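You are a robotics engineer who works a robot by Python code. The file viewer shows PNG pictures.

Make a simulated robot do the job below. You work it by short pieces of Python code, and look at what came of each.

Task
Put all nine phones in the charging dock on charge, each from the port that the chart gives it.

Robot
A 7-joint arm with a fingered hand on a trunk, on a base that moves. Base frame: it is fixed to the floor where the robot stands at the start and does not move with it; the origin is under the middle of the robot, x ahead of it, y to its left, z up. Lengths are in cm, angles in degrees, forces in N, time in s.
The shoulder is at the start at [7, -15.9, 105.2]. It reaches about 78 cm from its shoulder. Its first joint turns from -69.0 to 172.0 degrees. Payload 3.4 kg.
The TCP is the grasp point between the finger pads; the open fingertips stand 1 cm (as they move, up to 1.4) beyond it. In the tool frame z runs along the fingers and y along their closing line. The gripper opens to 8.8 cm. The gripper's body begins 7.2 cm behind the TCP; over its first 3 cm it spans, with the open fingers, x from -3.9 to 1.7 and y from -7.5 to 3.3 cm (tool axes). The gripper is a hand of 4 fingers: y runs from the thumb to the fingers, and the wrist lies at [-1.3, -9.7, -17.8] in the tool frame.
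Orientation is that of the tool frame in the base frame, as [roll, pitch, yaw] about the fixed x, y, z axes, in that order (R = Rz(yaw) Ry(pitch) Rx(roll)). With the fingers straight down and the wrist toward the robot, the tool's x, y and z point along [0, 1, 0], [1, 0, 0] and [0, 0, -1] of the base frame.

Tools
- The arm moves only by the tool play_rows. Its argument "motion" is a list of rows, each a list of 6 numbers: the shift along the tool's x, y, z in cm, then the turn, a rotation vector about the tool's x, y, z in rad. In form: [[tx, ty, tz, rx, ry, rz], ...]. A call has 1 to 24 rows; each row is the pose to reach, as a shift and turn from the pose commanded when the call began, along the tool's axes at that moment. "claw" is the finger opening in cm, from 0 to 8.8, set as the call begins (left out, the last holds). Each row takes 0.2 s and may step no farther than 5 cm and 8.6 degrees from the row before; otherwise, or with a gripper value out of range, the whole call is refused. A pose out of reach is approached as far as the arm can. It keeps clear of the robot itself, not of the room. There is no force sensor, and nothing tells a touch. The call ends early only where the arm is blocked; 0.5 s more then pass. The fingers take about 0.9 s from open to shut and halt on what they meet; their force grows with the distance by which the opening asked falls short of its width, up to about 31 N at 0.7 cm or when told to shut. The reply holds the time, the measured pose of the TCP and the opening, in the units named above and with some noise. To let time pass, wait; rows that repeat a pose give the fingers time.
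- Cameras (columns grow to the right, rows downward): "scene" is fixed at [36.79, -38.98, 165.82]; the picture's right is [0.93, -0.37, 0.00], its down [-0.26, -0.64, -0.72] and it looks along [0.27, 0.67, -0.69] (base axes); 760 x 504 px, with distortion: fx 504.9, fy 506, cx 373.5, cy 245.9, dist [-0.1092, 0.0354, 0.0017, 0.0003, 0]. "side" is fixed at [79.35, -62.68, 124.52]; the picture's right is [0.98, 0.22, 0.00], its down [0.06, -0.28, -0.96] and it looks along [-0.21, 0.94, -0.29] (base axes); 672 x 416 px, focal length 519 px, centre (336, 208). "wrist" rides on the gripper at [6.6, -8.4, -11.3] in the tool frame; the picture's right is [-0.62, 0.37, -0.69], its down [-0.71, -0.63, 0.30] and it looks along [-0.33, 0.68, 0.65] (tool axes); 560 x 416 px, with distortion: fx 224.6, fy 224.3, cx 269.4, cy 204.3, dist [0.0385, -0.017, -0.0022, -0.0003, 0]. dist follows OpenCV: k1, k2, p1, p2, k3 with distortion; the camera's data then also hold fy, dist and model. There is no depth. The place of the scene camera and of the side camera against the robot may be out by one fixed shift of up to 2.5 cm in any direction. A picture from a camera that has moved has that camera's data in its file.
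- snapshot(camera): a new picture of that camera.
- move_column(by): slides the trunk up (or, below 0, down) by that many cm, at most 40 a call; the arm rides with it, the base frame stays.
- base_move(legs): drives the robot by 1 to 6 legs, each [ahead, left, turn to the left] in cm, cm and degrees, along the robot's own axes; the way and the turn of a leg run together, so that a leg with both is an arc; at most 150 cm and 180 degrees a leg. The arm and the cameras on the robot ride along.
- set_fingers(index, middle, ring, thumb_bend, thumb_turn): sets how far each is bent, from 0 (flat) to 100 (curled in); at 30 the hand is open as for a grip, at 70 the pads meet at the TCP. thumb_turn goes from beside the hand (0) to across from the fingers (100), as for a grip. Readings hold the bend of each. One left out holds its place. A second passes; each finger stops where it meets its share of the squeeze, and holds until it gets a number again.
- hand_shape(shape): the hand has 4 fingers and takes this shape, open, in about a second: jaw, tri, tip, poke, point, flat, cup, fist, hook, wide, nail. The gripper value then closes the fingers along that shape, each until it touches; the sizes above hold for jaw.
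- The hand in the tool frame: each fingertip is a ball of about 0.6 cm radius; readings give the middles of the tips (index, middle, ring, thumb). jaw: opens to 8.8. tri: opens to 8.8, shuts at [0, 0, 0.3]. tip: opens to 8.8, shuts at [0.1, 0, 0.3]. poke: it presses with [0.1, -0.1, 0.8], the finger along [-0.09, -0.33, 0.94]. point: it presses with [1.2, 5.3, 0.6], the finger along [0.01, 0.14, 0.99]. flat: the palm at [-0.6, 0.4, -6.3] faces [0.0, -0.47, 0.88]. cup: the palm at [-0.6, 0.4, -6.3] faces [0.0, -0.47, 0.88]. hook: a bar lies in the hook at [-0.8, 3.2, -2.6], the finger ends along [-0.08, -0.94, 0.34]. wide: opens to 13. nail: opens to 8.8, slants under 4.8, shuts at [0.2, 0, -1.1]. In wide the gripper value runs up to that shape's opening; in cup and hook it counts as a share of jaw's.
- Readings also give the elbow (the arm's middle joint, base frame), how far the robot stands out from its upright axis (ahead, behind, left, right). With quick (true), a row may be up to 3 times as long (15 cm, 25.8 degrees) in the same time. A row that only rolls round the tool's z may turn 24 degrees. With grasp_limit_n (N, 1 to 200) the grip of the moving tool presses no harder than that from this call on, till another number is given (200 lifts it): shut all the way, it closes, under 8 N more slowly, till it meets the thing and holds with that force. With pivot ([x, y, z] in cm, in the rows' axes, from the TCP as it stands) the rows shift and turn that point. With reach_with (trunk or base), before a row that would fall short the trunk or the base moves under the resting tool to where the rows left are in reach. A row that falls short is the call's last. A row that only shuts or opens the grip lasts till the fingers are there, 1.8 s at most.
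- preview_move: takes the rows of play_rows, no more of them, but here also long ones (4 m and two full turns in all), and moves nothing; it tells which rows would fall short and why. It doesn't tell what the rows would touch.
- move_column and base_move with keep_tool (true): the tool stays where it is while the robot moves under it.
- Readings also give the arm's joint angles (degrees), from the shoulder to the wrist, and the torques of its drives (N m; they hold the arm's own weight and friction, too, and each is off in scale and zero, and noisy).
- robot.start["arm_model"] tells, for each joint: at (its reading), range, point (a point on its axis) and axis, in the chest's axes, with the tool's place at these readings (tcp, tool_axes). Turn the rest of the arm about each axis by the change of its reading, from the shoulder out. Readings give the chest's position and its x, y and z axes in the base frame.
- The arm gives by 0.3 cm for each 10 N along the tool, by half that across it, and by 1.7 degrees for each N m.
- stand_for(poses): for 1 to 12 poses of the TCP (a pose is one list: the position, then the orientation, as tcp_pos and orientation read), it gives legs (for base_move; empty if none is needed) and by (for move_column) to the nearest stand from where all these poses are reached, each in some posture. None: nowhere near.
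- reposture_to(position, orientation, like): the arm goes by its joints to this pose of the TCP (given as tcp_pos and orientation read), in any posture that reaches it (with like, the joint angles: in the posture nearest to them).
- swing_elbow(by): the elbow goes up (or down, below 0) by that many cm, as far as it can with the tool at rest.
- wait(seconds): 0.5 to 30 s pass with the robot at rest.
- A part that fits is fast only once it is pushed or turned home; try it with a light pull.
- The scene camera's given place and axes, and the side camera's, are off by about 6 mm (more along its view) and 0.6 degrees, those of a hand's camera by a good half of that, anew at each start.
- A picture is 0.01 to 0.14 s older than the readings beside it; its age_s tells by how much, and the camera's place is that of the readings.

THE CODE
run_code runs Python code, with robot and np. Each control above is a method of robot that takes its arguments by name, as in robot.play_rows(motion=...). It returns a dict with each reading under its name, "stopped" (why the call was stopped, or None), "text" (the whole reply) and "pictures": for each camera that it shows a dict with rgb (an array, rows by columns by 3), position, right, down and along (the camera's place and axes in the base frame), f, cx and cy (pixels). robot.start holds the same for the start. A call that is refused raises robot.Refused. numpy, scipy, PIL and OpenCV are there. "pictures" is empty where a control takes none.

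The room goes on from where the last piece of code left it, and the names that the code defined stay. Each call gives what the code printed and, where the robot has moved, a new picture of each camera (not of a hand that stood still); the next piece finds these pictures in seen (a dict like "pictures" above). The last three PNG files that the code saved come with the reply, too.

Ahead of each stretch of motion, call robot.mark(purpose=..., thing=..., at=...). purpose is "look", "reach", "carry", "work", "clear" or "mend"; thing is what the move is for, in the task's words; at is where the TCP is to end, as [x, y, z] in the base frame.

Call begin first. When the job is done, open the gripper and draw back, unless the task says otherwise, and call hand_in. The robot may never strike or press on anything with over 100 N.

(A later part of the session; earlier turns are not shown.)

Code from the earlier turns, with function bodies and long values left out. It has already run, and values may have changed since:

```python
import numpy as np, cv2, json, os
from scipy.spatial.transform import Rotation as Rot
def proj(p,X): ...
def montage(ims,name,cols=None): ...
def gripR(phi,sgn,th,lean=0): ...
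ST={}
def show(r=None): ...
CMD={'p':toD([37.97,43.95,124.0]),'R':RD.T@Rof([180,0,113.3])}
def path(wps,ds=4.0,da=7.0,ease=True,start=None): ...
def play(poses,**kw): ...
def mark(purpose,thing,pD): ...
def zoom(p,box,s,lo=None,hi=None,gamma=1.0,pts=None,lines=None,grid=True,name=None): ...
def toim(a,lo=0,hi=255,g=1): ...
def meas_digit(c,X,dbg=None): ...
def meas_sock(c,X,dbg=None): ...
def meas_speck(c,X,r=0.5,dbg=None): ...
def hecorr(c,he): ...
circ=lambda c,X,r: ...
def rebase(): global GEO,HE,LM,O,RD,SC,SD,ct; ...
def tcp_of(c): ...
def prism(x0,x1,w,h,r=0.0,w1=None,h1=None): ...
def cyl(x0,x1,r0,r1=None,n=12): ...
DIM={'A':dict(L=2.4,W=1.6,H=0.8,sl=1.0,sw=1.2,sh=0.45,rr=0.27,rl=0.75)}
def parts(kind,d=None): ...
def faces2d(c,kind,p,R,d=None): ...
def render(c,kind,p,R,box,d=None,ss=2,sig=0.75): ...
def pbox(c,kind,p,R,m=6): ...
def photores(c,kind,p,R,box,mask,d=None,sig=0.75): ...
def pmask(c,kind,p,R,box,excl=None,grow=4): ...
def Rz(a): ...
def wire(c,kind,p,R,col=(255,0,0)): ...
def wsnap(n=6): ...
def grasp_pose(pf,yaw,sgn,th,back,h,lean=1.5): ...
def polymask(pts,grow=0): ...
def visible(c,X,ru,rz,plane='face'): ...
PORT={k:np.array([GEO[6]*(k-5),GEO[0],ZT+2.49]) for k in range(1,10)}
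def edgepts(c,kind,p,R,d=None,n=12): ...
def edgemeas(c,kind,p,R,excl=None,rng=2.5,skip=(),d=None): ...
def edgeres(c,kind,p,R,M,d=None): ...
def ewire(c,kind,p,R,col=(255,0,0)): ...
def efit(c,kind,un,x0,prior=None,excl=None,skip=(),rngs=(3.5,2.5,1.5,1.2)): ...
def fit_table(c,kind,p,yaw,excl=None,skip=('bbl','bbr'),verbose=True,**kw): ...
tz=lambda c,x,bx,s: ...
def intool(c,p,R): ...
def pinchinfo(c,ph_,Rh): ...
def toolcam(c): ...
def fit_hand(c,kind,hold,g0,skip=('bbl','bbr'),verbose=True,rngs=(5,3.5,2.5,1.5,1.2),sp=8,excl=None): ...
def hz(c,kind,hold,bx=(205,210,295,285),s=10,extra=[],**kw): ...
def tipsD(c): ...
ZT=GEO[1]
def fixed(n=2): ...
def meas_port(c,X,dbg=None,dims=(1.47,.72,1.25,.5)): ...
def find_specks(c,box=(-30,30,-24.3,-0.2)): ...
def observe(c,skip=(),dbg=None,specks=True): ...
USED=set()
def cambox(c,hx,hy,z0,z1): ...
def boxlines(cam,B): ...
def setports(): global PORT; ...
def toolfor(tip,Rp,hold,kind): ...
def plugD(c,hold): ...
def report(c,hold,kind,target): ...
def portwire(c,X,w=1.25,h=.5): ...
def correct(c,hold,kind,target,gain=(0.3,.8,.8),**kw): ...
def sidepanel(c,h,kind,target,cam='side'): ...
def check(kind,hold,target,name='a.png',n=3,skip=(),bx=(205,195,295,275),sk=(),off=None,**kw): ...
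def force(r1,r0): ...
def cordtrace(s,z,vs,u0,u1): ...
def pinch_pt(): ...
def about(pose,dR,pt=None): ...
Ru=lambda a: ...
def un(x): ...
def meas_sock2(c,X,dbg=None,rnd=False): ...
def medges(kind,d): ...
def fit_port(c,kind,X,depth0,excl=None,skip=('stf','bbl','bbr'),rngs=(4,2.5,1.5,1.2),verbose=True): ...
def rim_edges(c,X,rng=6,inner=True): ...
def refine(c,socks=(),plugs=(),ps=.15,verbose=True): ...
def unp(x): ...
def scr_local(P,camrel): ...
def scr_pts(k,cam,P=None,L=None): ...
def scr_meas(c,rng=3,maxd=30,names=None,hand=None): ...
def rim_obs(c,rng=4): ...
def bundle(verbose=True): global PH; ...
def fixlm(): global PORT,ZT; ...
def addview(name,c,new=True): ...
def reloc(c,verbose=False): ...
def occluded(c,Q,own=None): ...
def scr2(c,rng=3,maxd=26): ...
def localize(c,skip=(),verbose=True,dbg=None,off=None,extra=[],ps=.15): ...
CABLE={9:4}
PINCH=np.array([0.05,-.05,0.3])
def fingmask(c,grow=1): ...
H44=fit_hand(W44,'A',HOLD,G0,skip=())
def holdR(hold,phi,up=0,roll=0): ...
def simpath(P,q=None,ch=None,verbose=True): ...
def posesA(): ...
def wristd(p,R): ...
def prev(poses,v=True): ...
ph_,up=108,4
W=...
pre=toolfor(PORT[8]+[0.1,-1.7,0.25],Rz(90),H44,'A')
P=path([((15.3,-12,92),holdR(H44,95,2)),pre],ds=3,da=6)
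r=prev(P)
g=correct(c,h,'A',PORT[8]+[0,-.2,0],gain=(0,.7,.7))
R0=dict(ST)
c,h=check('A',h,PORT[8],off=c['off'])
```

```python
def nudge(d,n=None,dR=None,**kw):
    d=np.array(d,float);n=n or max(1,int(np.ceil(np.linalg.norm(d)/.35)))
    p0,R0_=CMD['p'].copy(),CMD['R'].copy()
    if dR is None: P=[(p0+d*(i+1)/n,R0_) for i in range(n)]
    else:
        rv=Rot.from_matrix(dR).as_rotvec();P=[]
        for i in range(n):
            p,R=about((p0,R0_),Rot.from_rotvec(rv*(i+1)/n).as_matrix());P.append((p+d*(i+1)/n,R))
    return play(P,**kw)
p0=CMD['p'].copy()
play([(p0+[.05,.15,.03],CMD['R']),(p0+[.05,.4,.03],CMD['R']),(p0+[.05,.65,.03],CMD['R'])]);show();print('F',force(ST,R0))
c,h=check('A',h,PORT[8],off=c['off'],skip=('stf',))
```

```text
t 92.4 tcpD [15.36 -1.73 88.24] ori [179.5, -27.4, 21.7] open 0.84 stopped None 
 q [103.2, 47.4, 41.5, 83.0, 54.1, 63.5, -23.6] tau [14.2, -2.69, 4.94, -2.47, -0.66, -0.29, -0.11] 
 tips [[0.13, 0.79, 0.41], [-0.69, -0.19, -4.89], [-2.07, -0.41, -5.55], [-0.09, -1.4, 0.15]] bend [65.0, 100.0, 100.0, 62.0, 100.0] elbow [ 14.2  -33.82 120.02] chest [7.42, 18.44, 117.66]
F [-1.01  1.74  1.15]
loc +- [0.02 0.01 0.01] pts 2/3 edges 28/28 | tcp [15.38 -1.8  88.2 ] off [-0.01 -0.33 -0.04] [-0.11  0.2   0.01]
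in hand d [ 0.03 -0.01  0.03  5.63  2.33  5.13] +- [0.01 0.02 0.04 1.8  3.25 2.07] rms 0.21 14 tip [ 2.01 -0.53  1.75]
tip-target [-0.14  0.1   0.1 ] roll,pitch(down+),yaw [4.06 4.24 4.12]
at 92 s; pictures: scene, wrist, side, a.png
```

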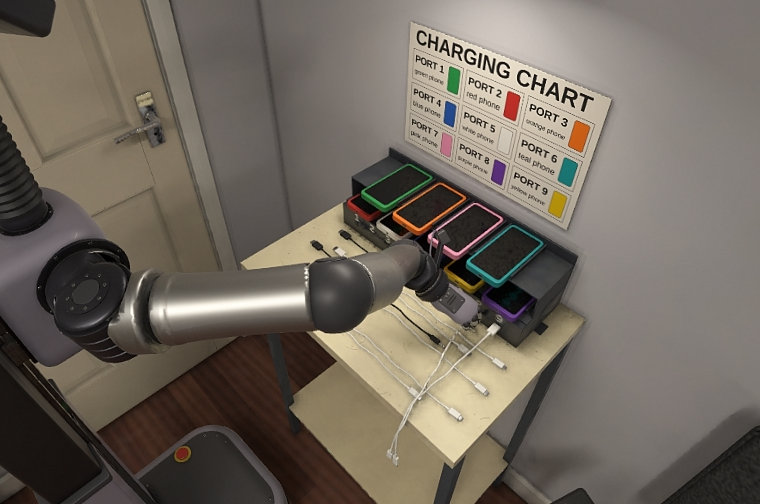

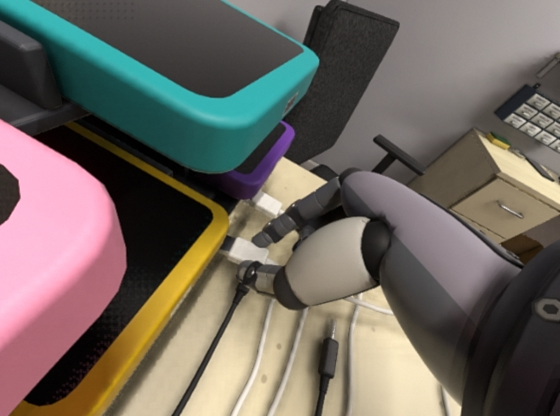

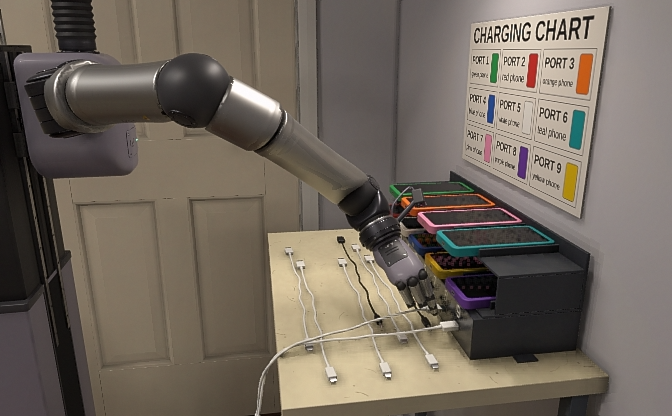

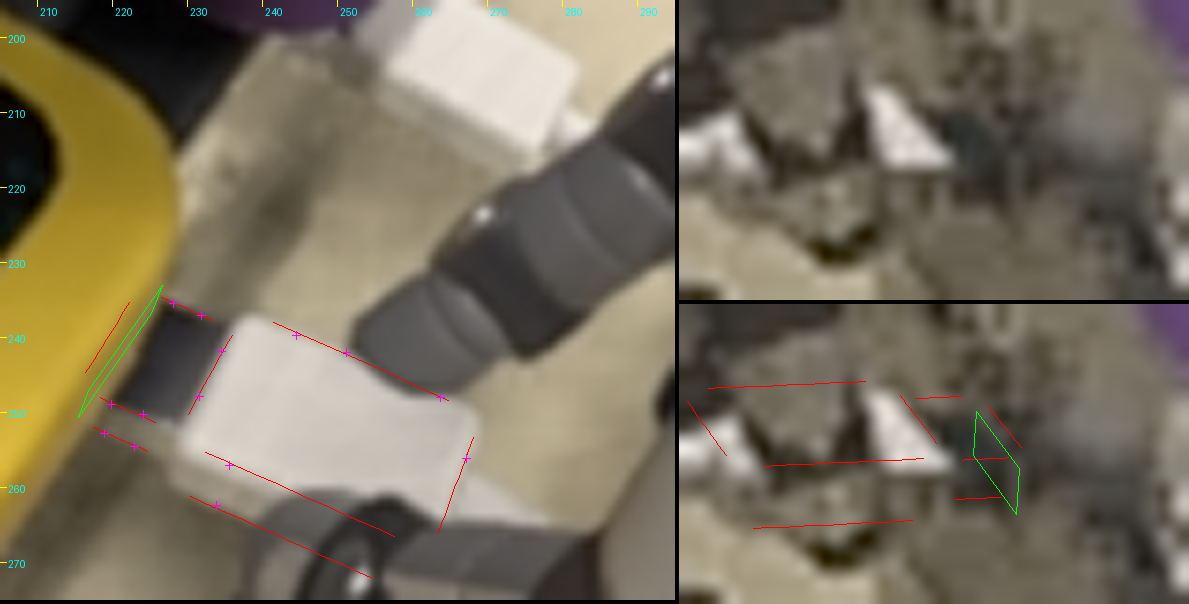

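```python
c=localize(wsnap(6),off=c['off'])
x9,p9=fit_port(c,'A',PORT[9],.86,fingmask(c),skip=('stf','stl','str','sbl','bbl','bbr'))
zoom(c,(0,0,360,416),2.6,pts=[e[1] for e in c['E']]+[o[1] for o in c['obs']],lines=ewire(c,'A',*p9),name='a.png')
print([o[0] for o in c['obs']])
```

```text
loc +- [0.02 0.01 0.01] pts 2/3 edges 28/28 | tcp [15.38 -1.8  88.2 ] off [-0.02 -0.33 -0.04] [-0.1  0.2  0. ]
depth,du,dz,roll,pitch,yaw [ 0.84 -0.01 -0.01 -1.01 -1.04 -0.02] +- [0.02 0.03 0.03 0.92 2.4  2.16] rms 0.18 9
['s22', 's23']
at 92 s; pictures: a.png
```

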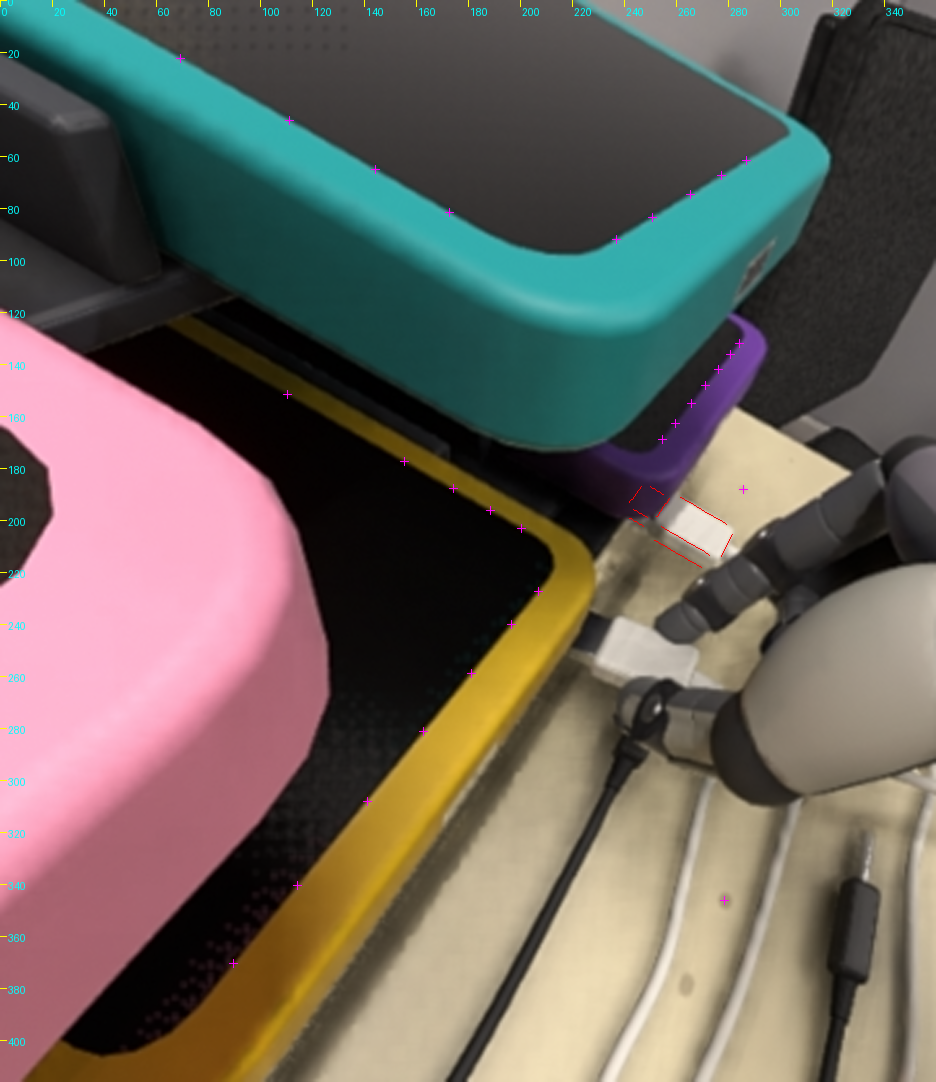

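```python
CS=[c]
play([(CMD['p'],CMD['R'])],claw=0,grasp_limit_n=25)
nudge([-.05,.6,-.05]);show();print('F',force(ST,R0))
c,h=check('A',h,PORT[8],off=c['off'],skip=('stf',));CS.append(c)
x8,p8=fit_port(c,'A',PORT[8],.3,fingmask(c))
```

```text
t 93.8 tcpD [15.53 -1.2  88.5 ] ori [179.6, -27.3, 21.4] open 0.54 stopped None 
 q [102.8, 46.6, 41.8, 81.2, 55.1, 63.0, -24.6] tau [14.97, -4.21, 6.4, -2.9, -0.99, -1.24, -0.06] 
 tips [[0.13, 0.79, 0.41], [-0.69, -0.19, -4.89], [-2.07, -0.41, -5.55], [-0.34, -1.23, 0.09]] bend [66.0, 100.0, 100.0, 62.0, 100.0] elbow [ 14.11 -33.35 120.19] chest [7.27, 18.62, 117.56]
F [-2.06  7.76 -0.73]
loc +- [0.02 0.02 0.01] pts 2/2 edges 24/24 | tcp [15.53 -1.4  88.3 ] off [ 0.19 -0.53  0.11] [-0.14  0.2  -0.19]
in hand d [ 0.07 -0.02  0.08 -2.29  0.81  4.84] +- [0.01 0.04 0.07 1.44 3.65 2.41] rms 0.24 11 tip [ 1.78 -0.65  1.74]
tip-target [-0.1  0.3  0.1] roll,pitch(down+),yaw [2.16 4.81 8.81]
depth,du,dz,roll,pitch,yaw [0.29 0.02 0.01 1.41 6.91 6.69] +- [0.02 0.02 0.03 1.36 2.36 1.51] rms 0.36 10
at 94 s; pictures: scene, wrist, side, a.png
```

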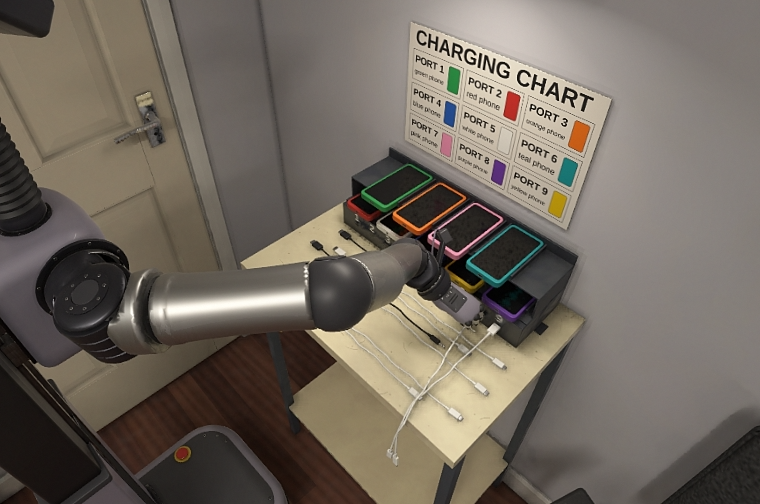

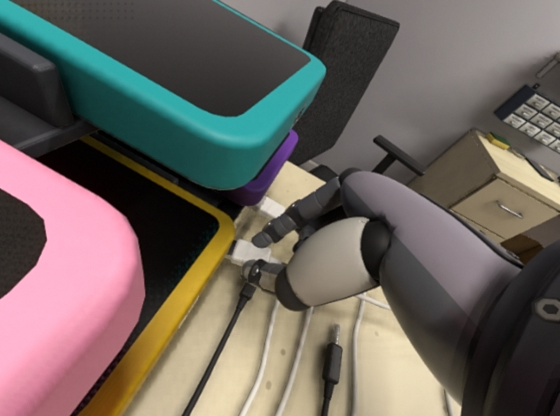

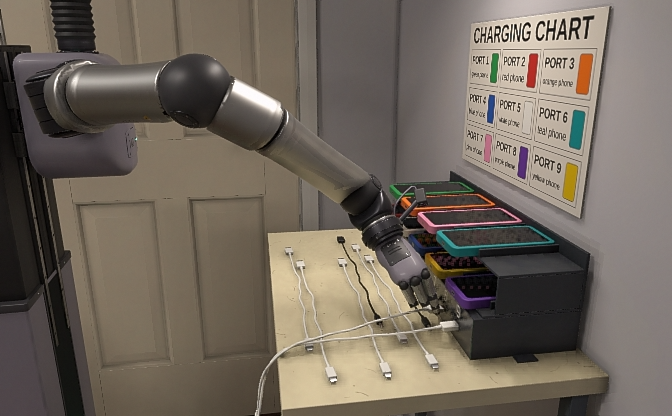

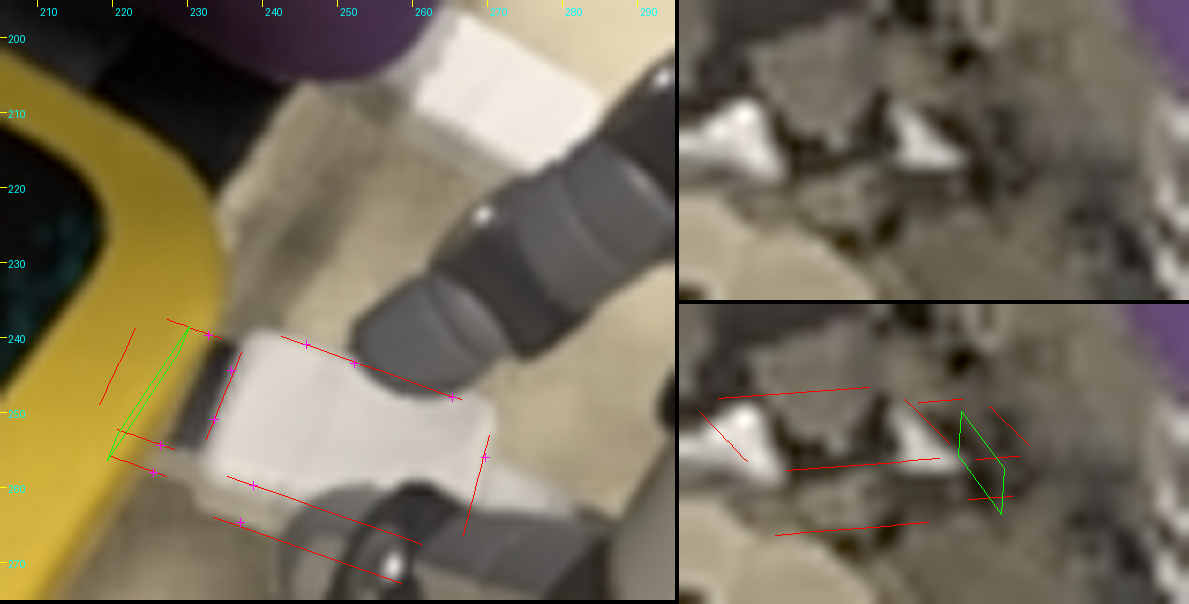

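```python
p0=CMD['p'].copy()
play([(p0+[-.25,.15,-.22],CMD['R']),(p0+[-.36,.5,-.36],CMD['R']),(p0+[-.45,.85,-.46],CMD['R'])]);show();print('F',force(ST,R0))
c,h=check('A',h,PORT[8],off=c['off']+[.1,-.2,.15],skip=('stf','stl','str','sbl'));CS.append(c)
x8,p8=fit_port(c,'A',PORT[8],.6,fingmask(c),skip=('stf','stl','str','sbl','bbl','bbr'))
```

```text
t 94.7 tcpD [15.32 -0.9  87.93] ori [179.3, -27.1, 21.2] open 0.51 stopped None 
 q [101.3, 44.8, 42.1, 78.8, 55.9, 62.7, -24.7] tau [16.41, -6.8, 8.36, -2.59, -1.34, -2.87, 0.03] 
 tips [[0.0, 1.04, 0.47], [-0.69, -0.19, -4.89], [-2.07, -0.41, -5.55], [-0.45, -1.03, 0.17]] bend [63.0, 100.0, 100.0, 62.0, 100.0] elbow [ 13.53 -32.15 119.7 ] chest [7.04, 18.37, 117.68]
F [-5.21 15.8  -3.39]
loc +- [0.02 0.01 0.01] pts 2/2 edges 17/17 | tcp [15.32 -0.99 87.92] off [ 0.43 -0.97  0.18] [-0.16 -0.1  -0.45]
in hand d [ 0.28  0.01 -0.01 -7.55 -6.79  0.52] +- [0.02 0.02 0.04 1.71 2.15 1.28] rms 0.35 7 tip [ 1.67 -0.36  1.41]
tip-target [-0.02  0.46 -0.04] roll,pitch(down+),yaw [-5.68 -1.88  9.27]
depth,du,dz,roll,pitch,yaw [ 0.47 -0.01 -0.   -3.85 -2.39 10.07] +- [0.01 0.03 0.03 1.87 1.29 1.04] rms 0.39 7
at 95 s; pictures: scene, wrist, side, a.png
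```

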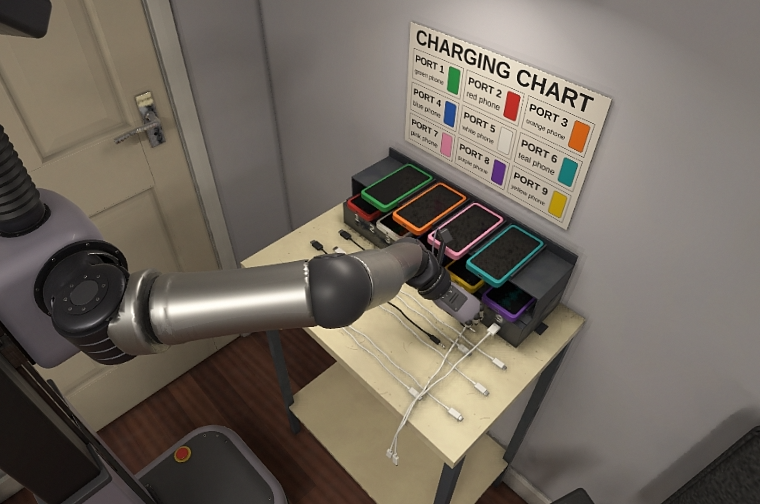

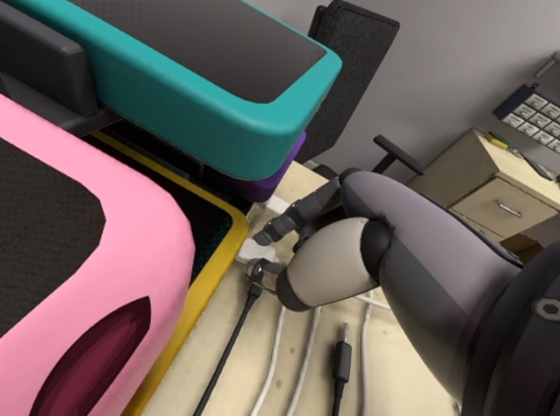

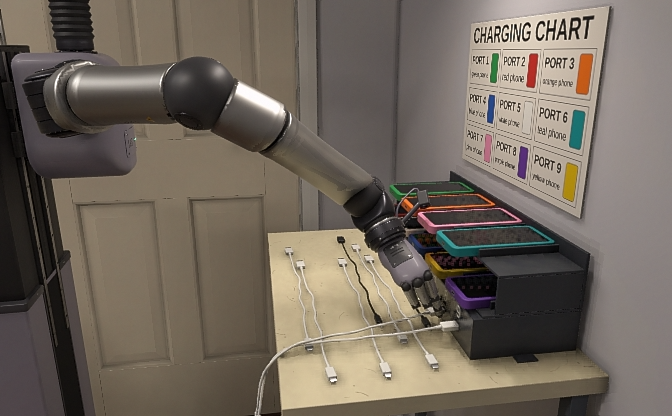

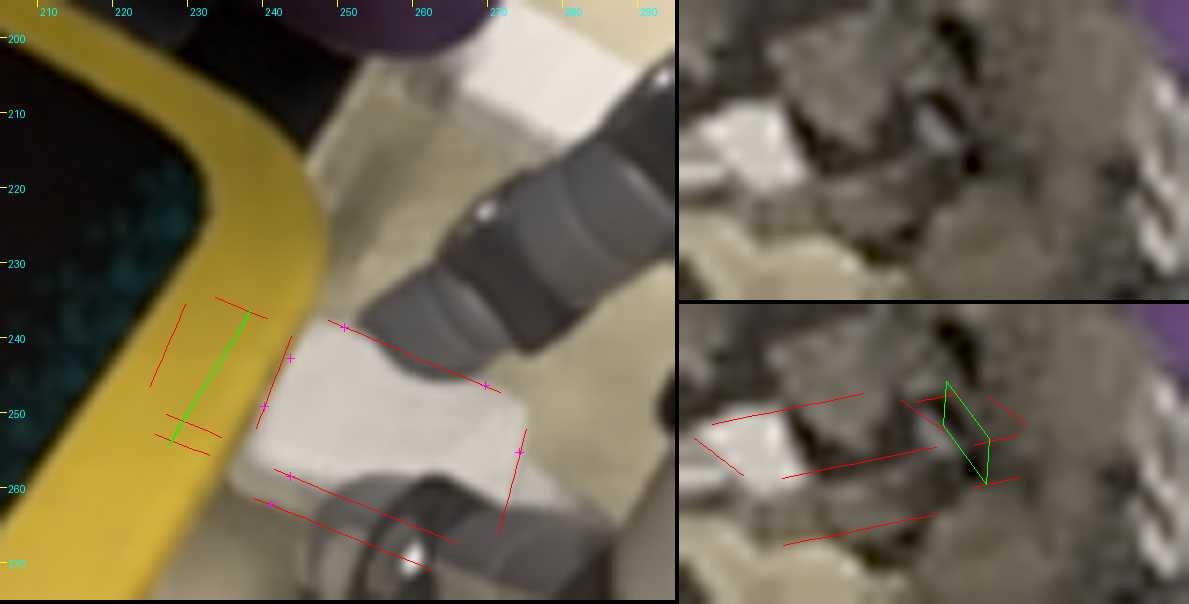

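```python
print(pinchinfo(c,*h))
def swing(d,dR,piv,n=3,**kw):
    """shift by d and turn by dR about the dock-frame point piv (commanded frame)"""
    p0,R0_=CMD['p'].copy(),CMD['R'].copy();rv=Rot.from_matrix(dR).as_rotvec();P=[]
    for i in range(n):
        t=(i+1)/n;Q=Rot.from_rotvec(rv*t).as_matrix();P.append((piv+Q@(p0-piv)+np.array(d)*t,Q@R0_))
    return play(P,**kw)
piv=CMD['p']+CMD['R']@PINCH
swing([-.15,.15,.1],Rz(-8),piv,n=3);show();print('F',force(ST,R0))
c,h=check('A',h,PORT[8],off=c['off'],skip=('stf','stl','str','sbl','btf'));CS.append(c)
x8,p8=fit_port(c,'A',PORT[8],.6,fingmask(c),skip=('stf','stl','str','sbl','bbl','bbr','btf'))
```

```text
[[-1.18 -1.06  0.05]
 [-1.35  1.05  0.3 ]]
t 95.8 tcpD [14.94 -0.62 87.99] ori [179.1, -27.6, 13.8] open 0.5 stopped None 
 q [99.4, 40.9, 43.6, 74.4, 60.4, 67.6, -21.1] tau [17.18, -5.41, 7.56, -3.28, -1.39, -2.33, 0.11] 
 tips [[0.0, 1.04, 0.47], [-0.69, -0.19, -4.89], [-2.07, -0.41, -5.55], [-0.25, -1.04, 0.15]] bend [63.0, 100.0, 100.0, 62.0, 100.0] elbow [ 11.94 -31.37 119.38] chest [7.18, 18.36, 117.64]
F [-3.28 13.34 -0.86]
loc +- [0.14 0.02 0.07] pts 0/0 edges 7/7 | tcp [15.03 -0.67 87.88] off [ 0.31 -0.8   0.04] [ 0.09 -0.23  0.02]
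in hand d [ 0.   -0.    0.01  8.55  3.47 -5.36] +- [0.15 0.02 0.05 2.65 5.82 3.27] rms 0.02 1 tip [ 1.96 -0.22  1.67]
tip-target [ 0.17  1.16 -0.16] roll,pitch(down+),yaw [ 2.77  1.18 -3.71]
numpy/_core/fromnumeric.py:3860: RuntimeWarning: Mean of empty slice.
  return _methods._mean(a, axis=axis, dtype=dtype,
numpy/_core/_methods.py:144: RuntimeWarning: invalid value encountered in scalar divide
  ret = ret.dtype.type(ret / rcount)
depth,du,dz,roll,pitch,yaw [0.6 0.  0.  0.  0.  0. ] +- [0.5  0.05 0.03 2.   6.   4.  ] rms nan 0
at 96 s; pictures: scene, wrist, side, a.png
```

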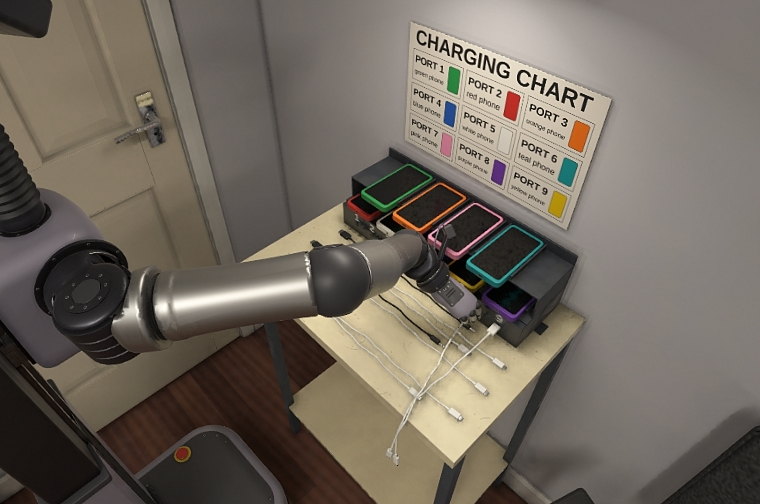

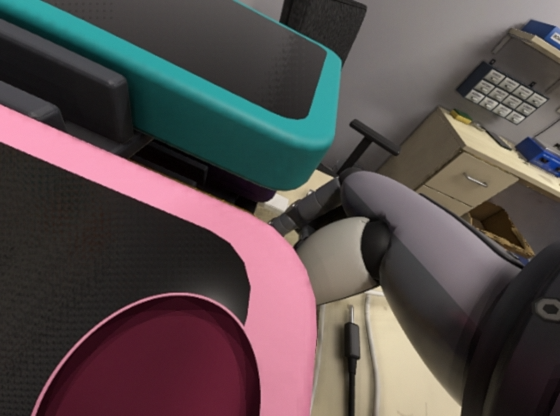

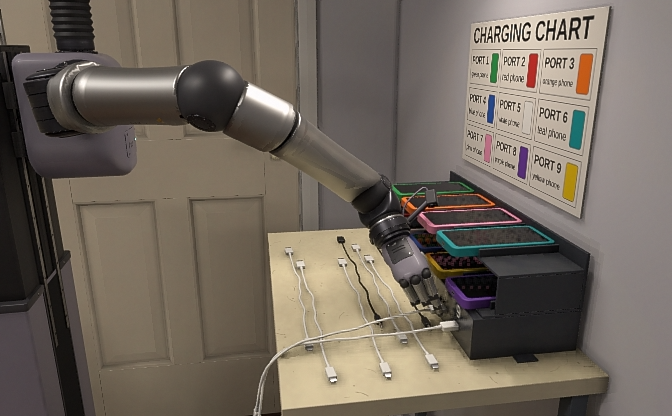

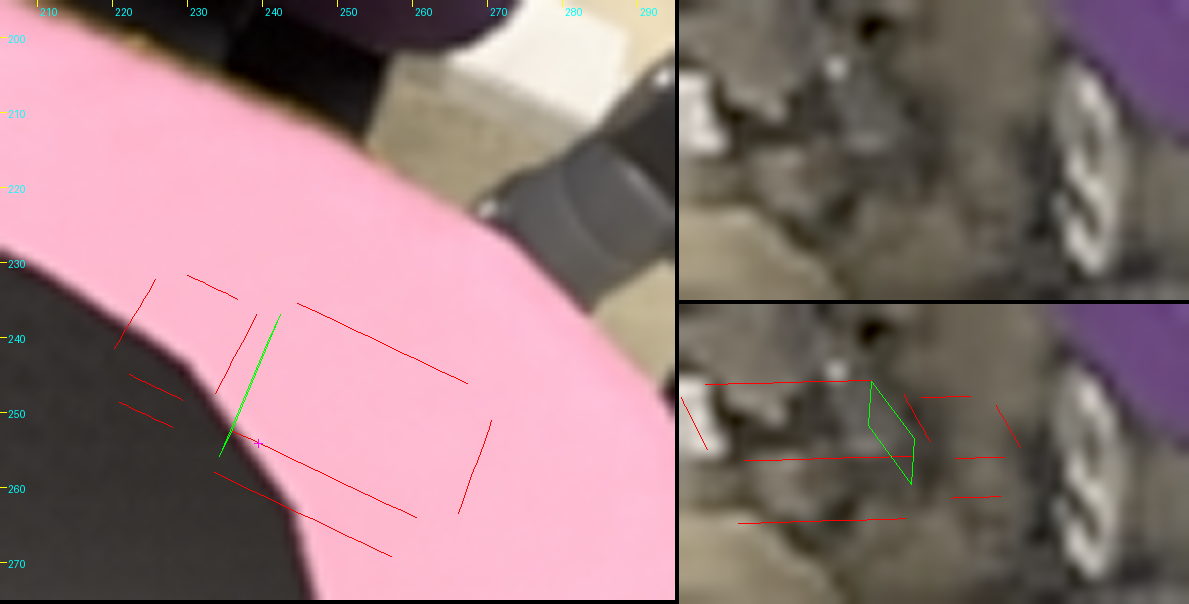

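```python
def seated(X,kind,depth): return X-np.array([0,DIM[kind]['sl']-depth,0]),Rz(90)
a,b=fixed(6)
uv=proj(b,PORT[8])[0];bx=(uv[0]-34,uv[1]-18,uv[0]+30,uv[1]+22)
L=ewire(b,'A',*seated(PORT[8],'A',.86))+ewire(b,'A',*seated(PORT[9],'A',.86))
uv=proj(a,PORT[8])[0];bx2=(uv[0]-34,uv[1]-18,uv[0]+30,uv[1]+22)
L2=ewire(a,'A',*seated(PORT[8],'A',.86))+ewire(a,'A',*seated(PORT[9],'A',.86))
montage([zoom(b,bx,10,gamma=.7),zoom(b,bx,10,gamma=.7,lines=L),zoom(a,bx2,10,gamma=.7),zoom(a,bx2,10,gamma=.7,lines=L2)],'a.png',2)
```

```text
at 96 s; pictures: a.png
```

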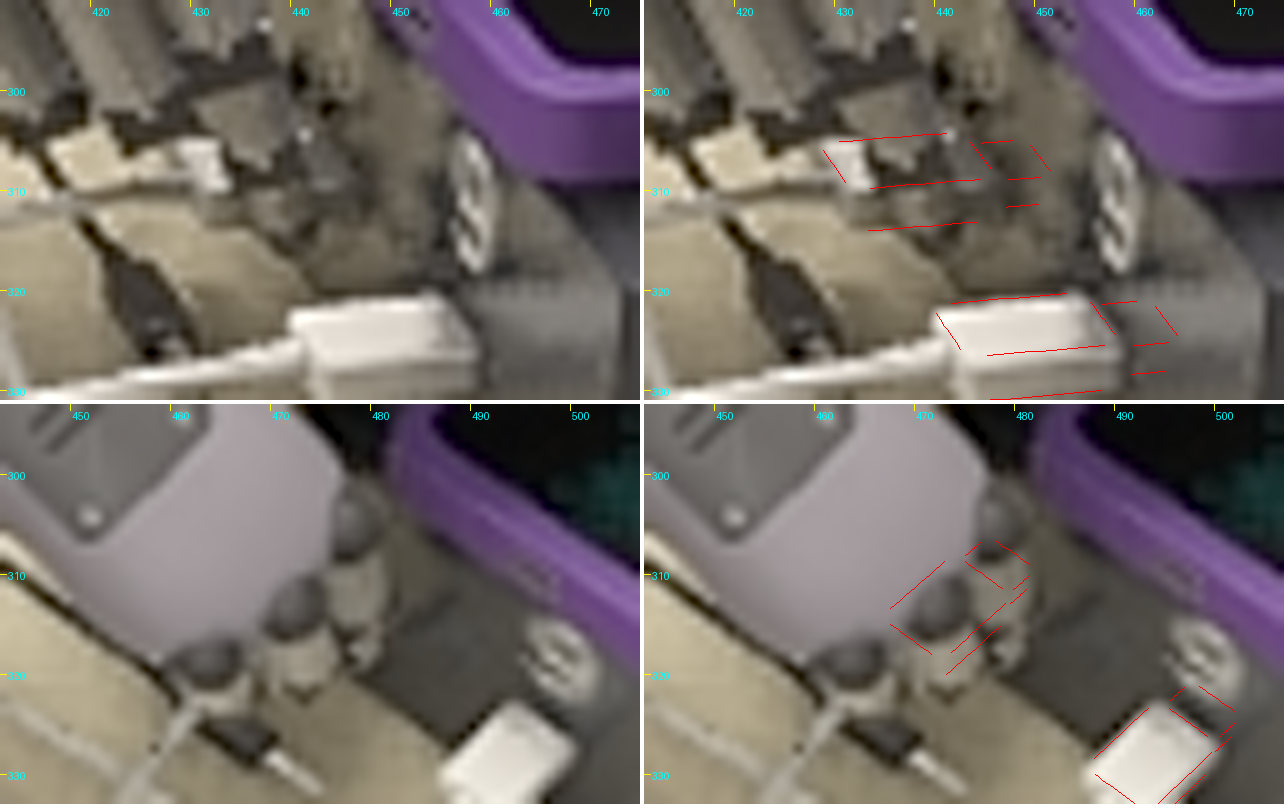

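```python
piv=CMD['p']+CMD['R']@PINCH
swing([.33,-1.2,.2],Rz(7),piv,n=4);show();print('F',force(ST,R0))
c=localize(wsnap(3),off=np.array([0,0,-.2]));CS.append(c)
x8,p8=fit_port(c,'A',PORT[8],.86,fingmask(c),skip=('stf','stl','str','sbl','bbl','bbr','btf'))
zoom(c,(205,195,295,275),8,lines=ewire(c,'A',*p8),pts=[m[2] for m in c['M']],name='a.png')
```

```text
t 97.1 tcpD [15.04 -0.98 87.9 ] ori [179.1, -27.6, 20.8] open 0.51 stopped None 
 q [102.3, 45.3, 41.5, 81.1, 55.0, 63.8, -22.5] tau [14.14, -1.78, 4.59, -1.95, -0.15, -0.04, -0.16] 
 tips [[0.12, 0.91, 0.39], [-0.69, -0.19, -4.89], [-2.07, -0.41, -5.55], [0.23, -1.18, 0.18]] bend [64.0, 100.0, 100.0, 62.0, 100.0] elbow [ 13.62 -32.78 120.48] chest [7.72, 18.43, 117.69]
F [-1.71 -2.02  2.33]
loc +- [0.02 0.01 0.01] pts 1/2 edges 12/12 | tcp [15.02 -1.12 87.93] off [-0.05 -0.05 -0.11] [ 0.13 -0.32 -0.07]
depth,du,dz,roll,pitch,yaw [ 0.8  -0.01 -0.01  2.61 -3.59 -1.16] +- [0.04 0.03 0.03 2.84 4.83 3.32] rms 0.19 4
at 97 s; pictures: scene, wrist, side, a.png
```

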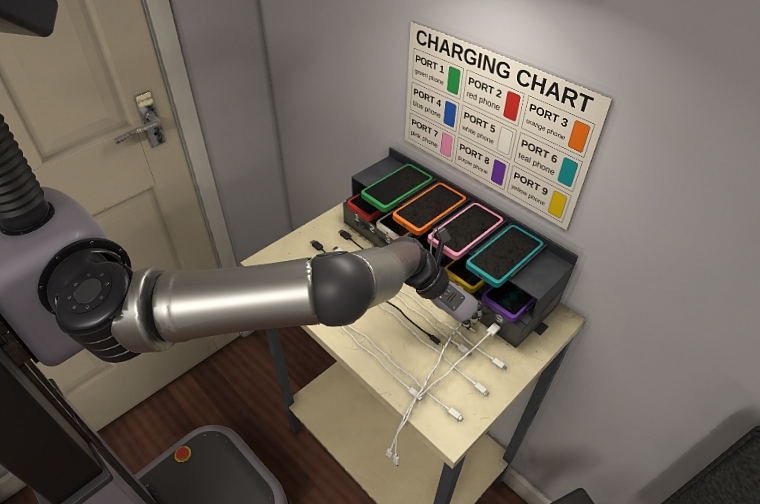

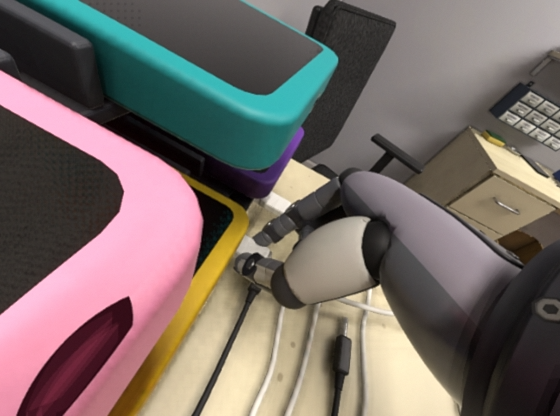

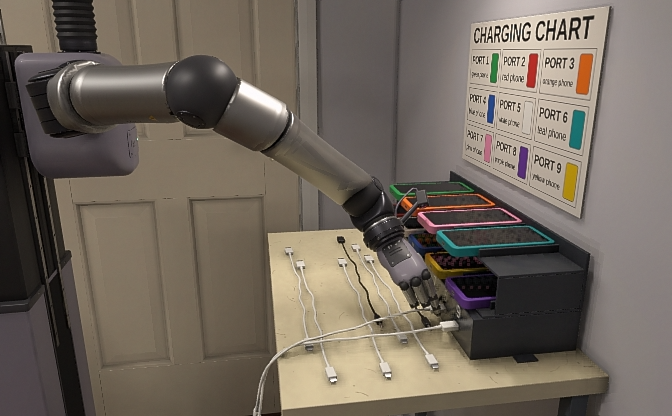

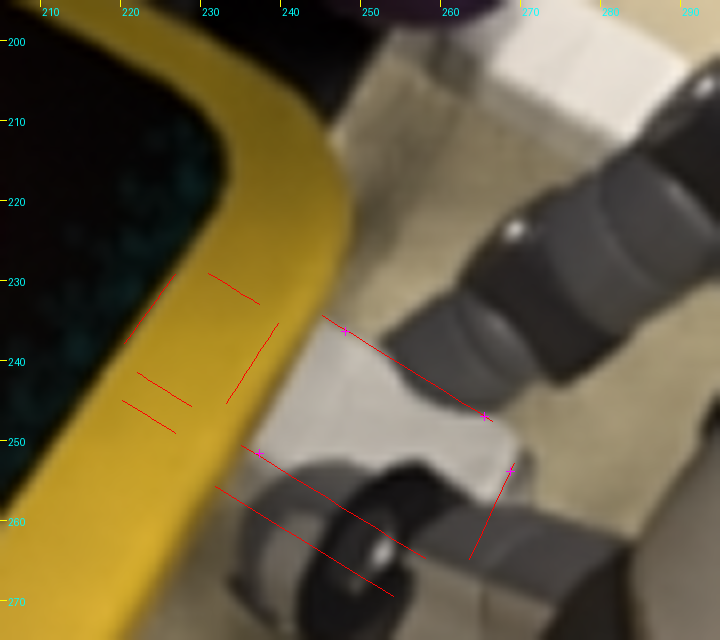

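```python
b0=b;a,b=fixed(8)
uv=proj(b,PORT[8])[0];bx=(uv[0]-26,uv[1]-12,uv[0]+16,uv[1]+22)
L=ewire(b,'A',*seated(PORT[8],'A',.86))+ewire(b,'A',*seated(PORT[9],'A',.86))
montage([zoom(b0,bx,15,gamma=1,lines=L),zoom(b,bx,15,gamma=1,lines=L)],'a.png',2)
for q in(b0,b): print(q['avg'][305:310,425:436].mean(2).round())
```

```text
[[ 39.  51.  75. 105. 179. 198. 199. 157.  52.  91.  88.]
 [140. 172. 112.  95. 160. 175. 177. 148.  31.  76. 106.]
 [164. 157. 129.  79. 100. 164. 173. 194.  48.  14.  31.]
 [165. 146. 129. 125. 127. 145. 178. 184.  98.  26.  25.]
 [ 58.  59.  61.  68.  56.  97. 156. 195. 161.  42.  28.]]
[[ 29.  23.  21.  32.  67. 149.  46.  74.  74.  72.  87.]
 [ 30.  54.  80. 123. 184. 204.  66.  26.  88.  82.  93.]
 [111. 200. 230. 199. 173. 178. 140.  29.  37.  37.  59.]
 [150. 140. 139. 140. 117. 155. 162.  57.  17.  23.  23.]
 [ 88.  83.  74.  71.  56. 134. 177.  92.  26.  27.  26.]]
at 97 s; pictures: a.png
```

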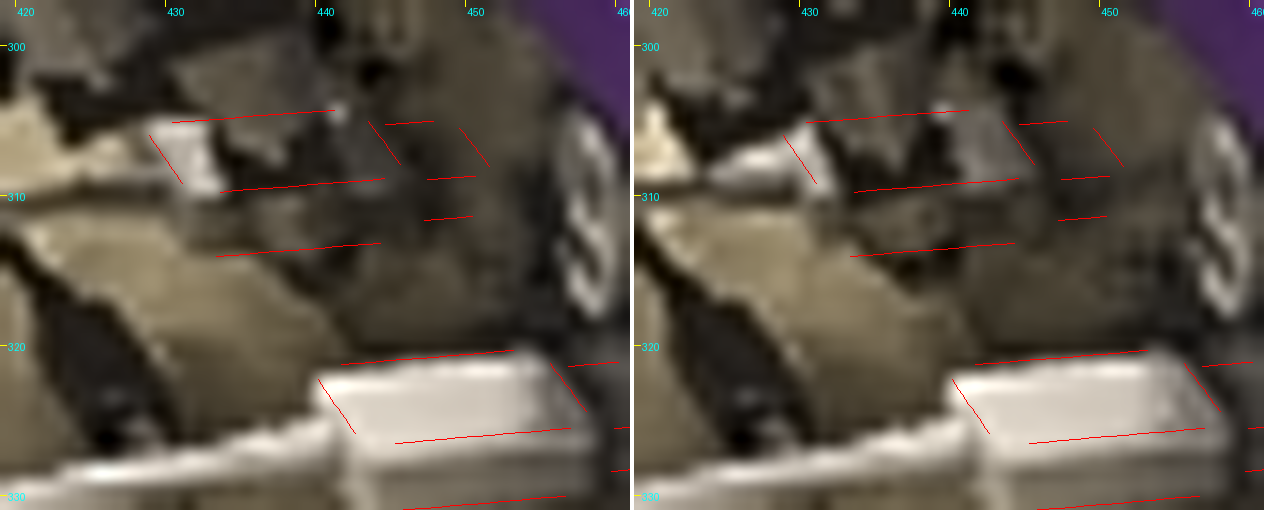

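```python
USED.add(8);CABLE[8]=1
A6=np.array([-23.96,-9.16]);hov=grasp_pose(A6,180,1,30,1.6,2.6)
p0,R0_=CMD['p'].copy(),CMD['R'].copy()
mark('clear','USB-A plug in port 8',p0+[0,-2,4])
play([(p0+[0,.15,0],R0_),(p0+[0,.15,0],R0_)],claw=2.1,grasp_limit_n=12);show()
W=[(p0+[0,-.7,1.6],R0_),((11,-7,94.5),gripR(105,1,28)),((-6,-10,96),gripR(150,1,30)),((-19,-9.5,91.5),gripR(178,1,30,1.5)),hov]
P=path(W,ds=4,da=7);r=prev(P)
if r['text'].startswith('every'):
    mark('reach','USB-A plug of a black cable, for port 7',grasp_pose(A6,180,1,30,1.6,.58)[0])
    play(P);show();c=localize(wsnap(4));x=fit_table(c,'A',A6,180,fingmask(c),rngs=(6,4,2.5,1.5,1.2));print(tipsD(c))
    uv=proj(c,np.r_[A6,ZT])[0];tz(c,x,(uv[0]-35,uv[1]-35,uv[0]+55,uv[1]+40),9).save('a.png')
```

```text
t 98.1 tcpD [14.89 -0.88 88.12] ori [179.2, -27.6, 20.7] open 2.36 stopped None 
 q [102.3, 45.1, 41.6, 80.6, 55.4, 63.7, -22.8] tau [13.73, -1.02, 3.92, -2.37, -0.39, 0.22, -0.18] 
 tips [[0.02, 1.78, 0.34], [-0.74, -0.18, -4.58], [-2.07, -0.46, -5.16], [0.23, -1.85, 0.27]] bend [58.0, 98.0, 99.0, 58.0, 100.0] elbow [ 13.62 -32.78 120.48] chest [7.54, 18.44, 117.57]
every row is in reach
t 101.7 tcpD [-22.34  -9.35  88.09] ori [178.6, -30.1, 112.2] open 2.11 stopped None 
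 q [100.1, 34.4, 48.6, 106.6, 22.2, 30.1, -45.9] tau [12.65, -0.69, 5.12, -1.09, -0.33, 0.06, -0.12] 
 tips [[0.03, 1.71, 0.36], [-0.73, -0.36, -3.96], [-2.14, -0.66, -4.72], [-0.01, -1.54, 0.32]] bend [59.0, 93.0, 95.0, 60.0, 100.0] elbow [  8.94 -29.56 120.21] chest [7.53, 18.48, 117.57]
loc +- [0.02 0.02 0.02] pts 8/8 edges 28/28 | tcp [-22.42  -9.46  87.86] off [-0.25 -0.35  0.13] [-0.18  0.16 -0.04]
plug on table [-23.95  -9.11 179.66] +- [0.02 0.02 0.96] rms 0.31 11
[[-22.62  -7.75   2.71]
 [-22.57 -11.     2.65]]
at 102 s; pictures: scene, wrist, side, a.png
```

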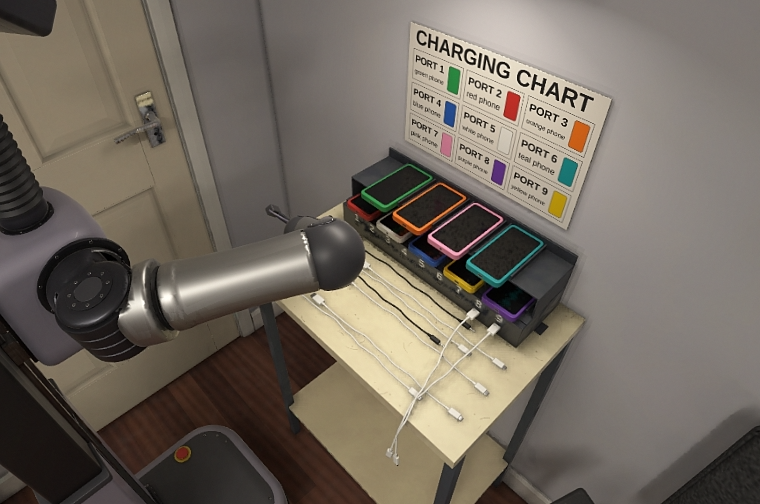

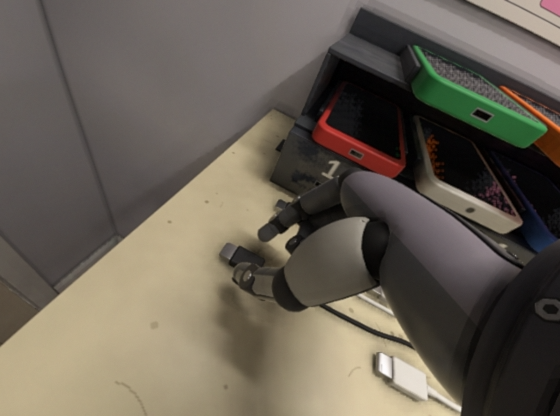

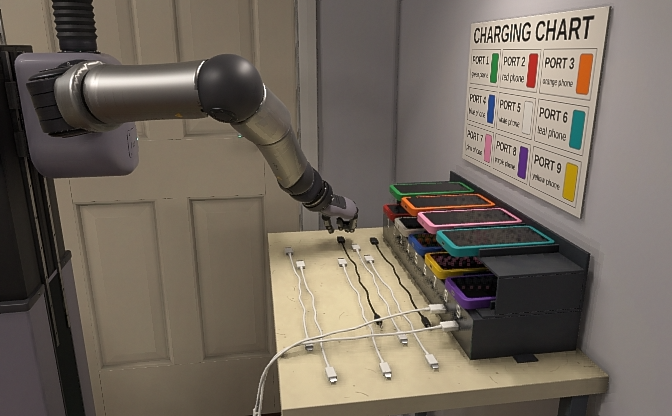

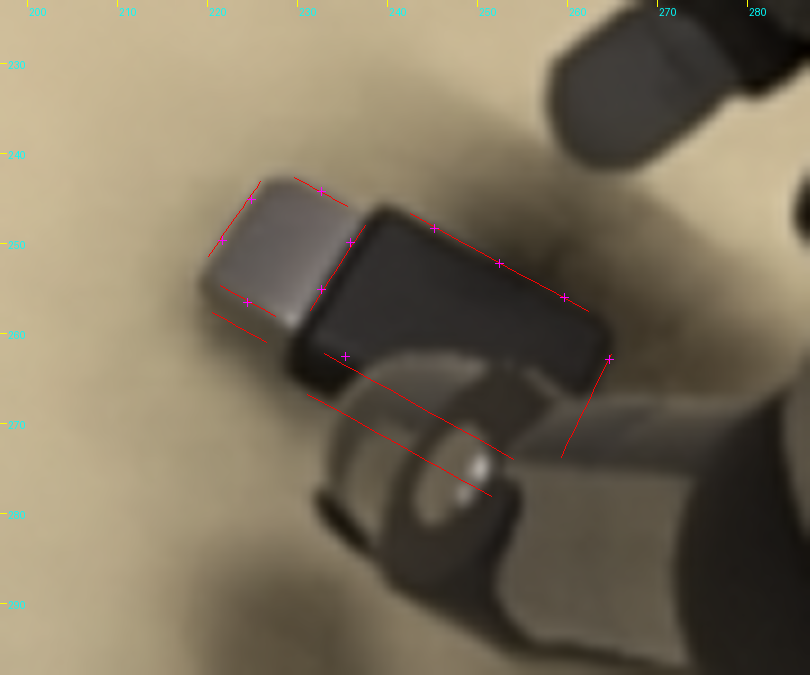

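```python
def descend(c,x,back=1.6,hh=.6,dv=0):
    tp=tipsD(c);tg=np.r_[x[:2],hh]-back*Rz(x[2])[:,0]+[0,dv,0];d=tg-tp.mean(0)
    ang=(x[2]-np.degrees(np.arctan2(c['tcp'][1][1,0],c['tcp'][1][0,0]))+180)%360-180
    print('move',d,'yaw',ang)
    p0,R0_=CMD['p'].copy(),CMD['R'].copy();pc=p0+R0_@PINCH;P=[]
    for a_,b_ in((.6,.3),(1,.62),(1,.87),(1,1)):
        Q=Rz(ang*a_);P.append((pc+Q@(p0-pc)+d*[a_,a_,b_],Q@R0_))
    return P
XT=x.copy();R1=dict(ST)
play(descend(c,x,1.62,.6));show();print('F',force(ST,R1))
c=localize(wsnap(4),off=c['off']);x=fit_table(c,'A',XT,XT[2],fingmask(c));print(tipsD(c))
tz(c,x,(200,205,290,280),9).save('a.png')
```

```text
move [ 0.26  0.25 -2.08] yaw -1.0680833239563299
t 102.9 tcpD [-21.93  -8.9   85.97] ori [178.2, -29.9, 111.7] open 2.1 stopped None 
 q [95.2, 34.7, 50.7, 103.8, 19.1, 30.6, -46.0] tau [10.86, -0.14, 3.62, -0.31, -0.19, 0.03, -0.23] 
 tips [[0.03, 1.71, 0.36], [-0.73, -0.36, -3.96], [-2.14, -0.66, -4.72], [0.1, -1.68, 0.15]] bend [59.0, 93.0, 95.0, 60.0, 100.0] elbow [  8.83 -29.53 117.95] chest [7.52, 18.55, 117.61]
F [ 2.01 -2.86 -1.33]
loc +- [0.02 0.01 0.02] pts 9/9 edges 5/5 | tcp [-22.    -9.07  85.87] off [-0.09 -0.2   0.21] [ 0.08 -0.03  0.22]
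plug on table [-23.95  -9.11 178.29] +- [0.02 0.01 0.84] rms 0.36 16
[[-22.18  -7.35   0.72]
 [-22.18 -10.74   0.85]]
at 103 s; pictures: scene, wrist, side, a.png
```

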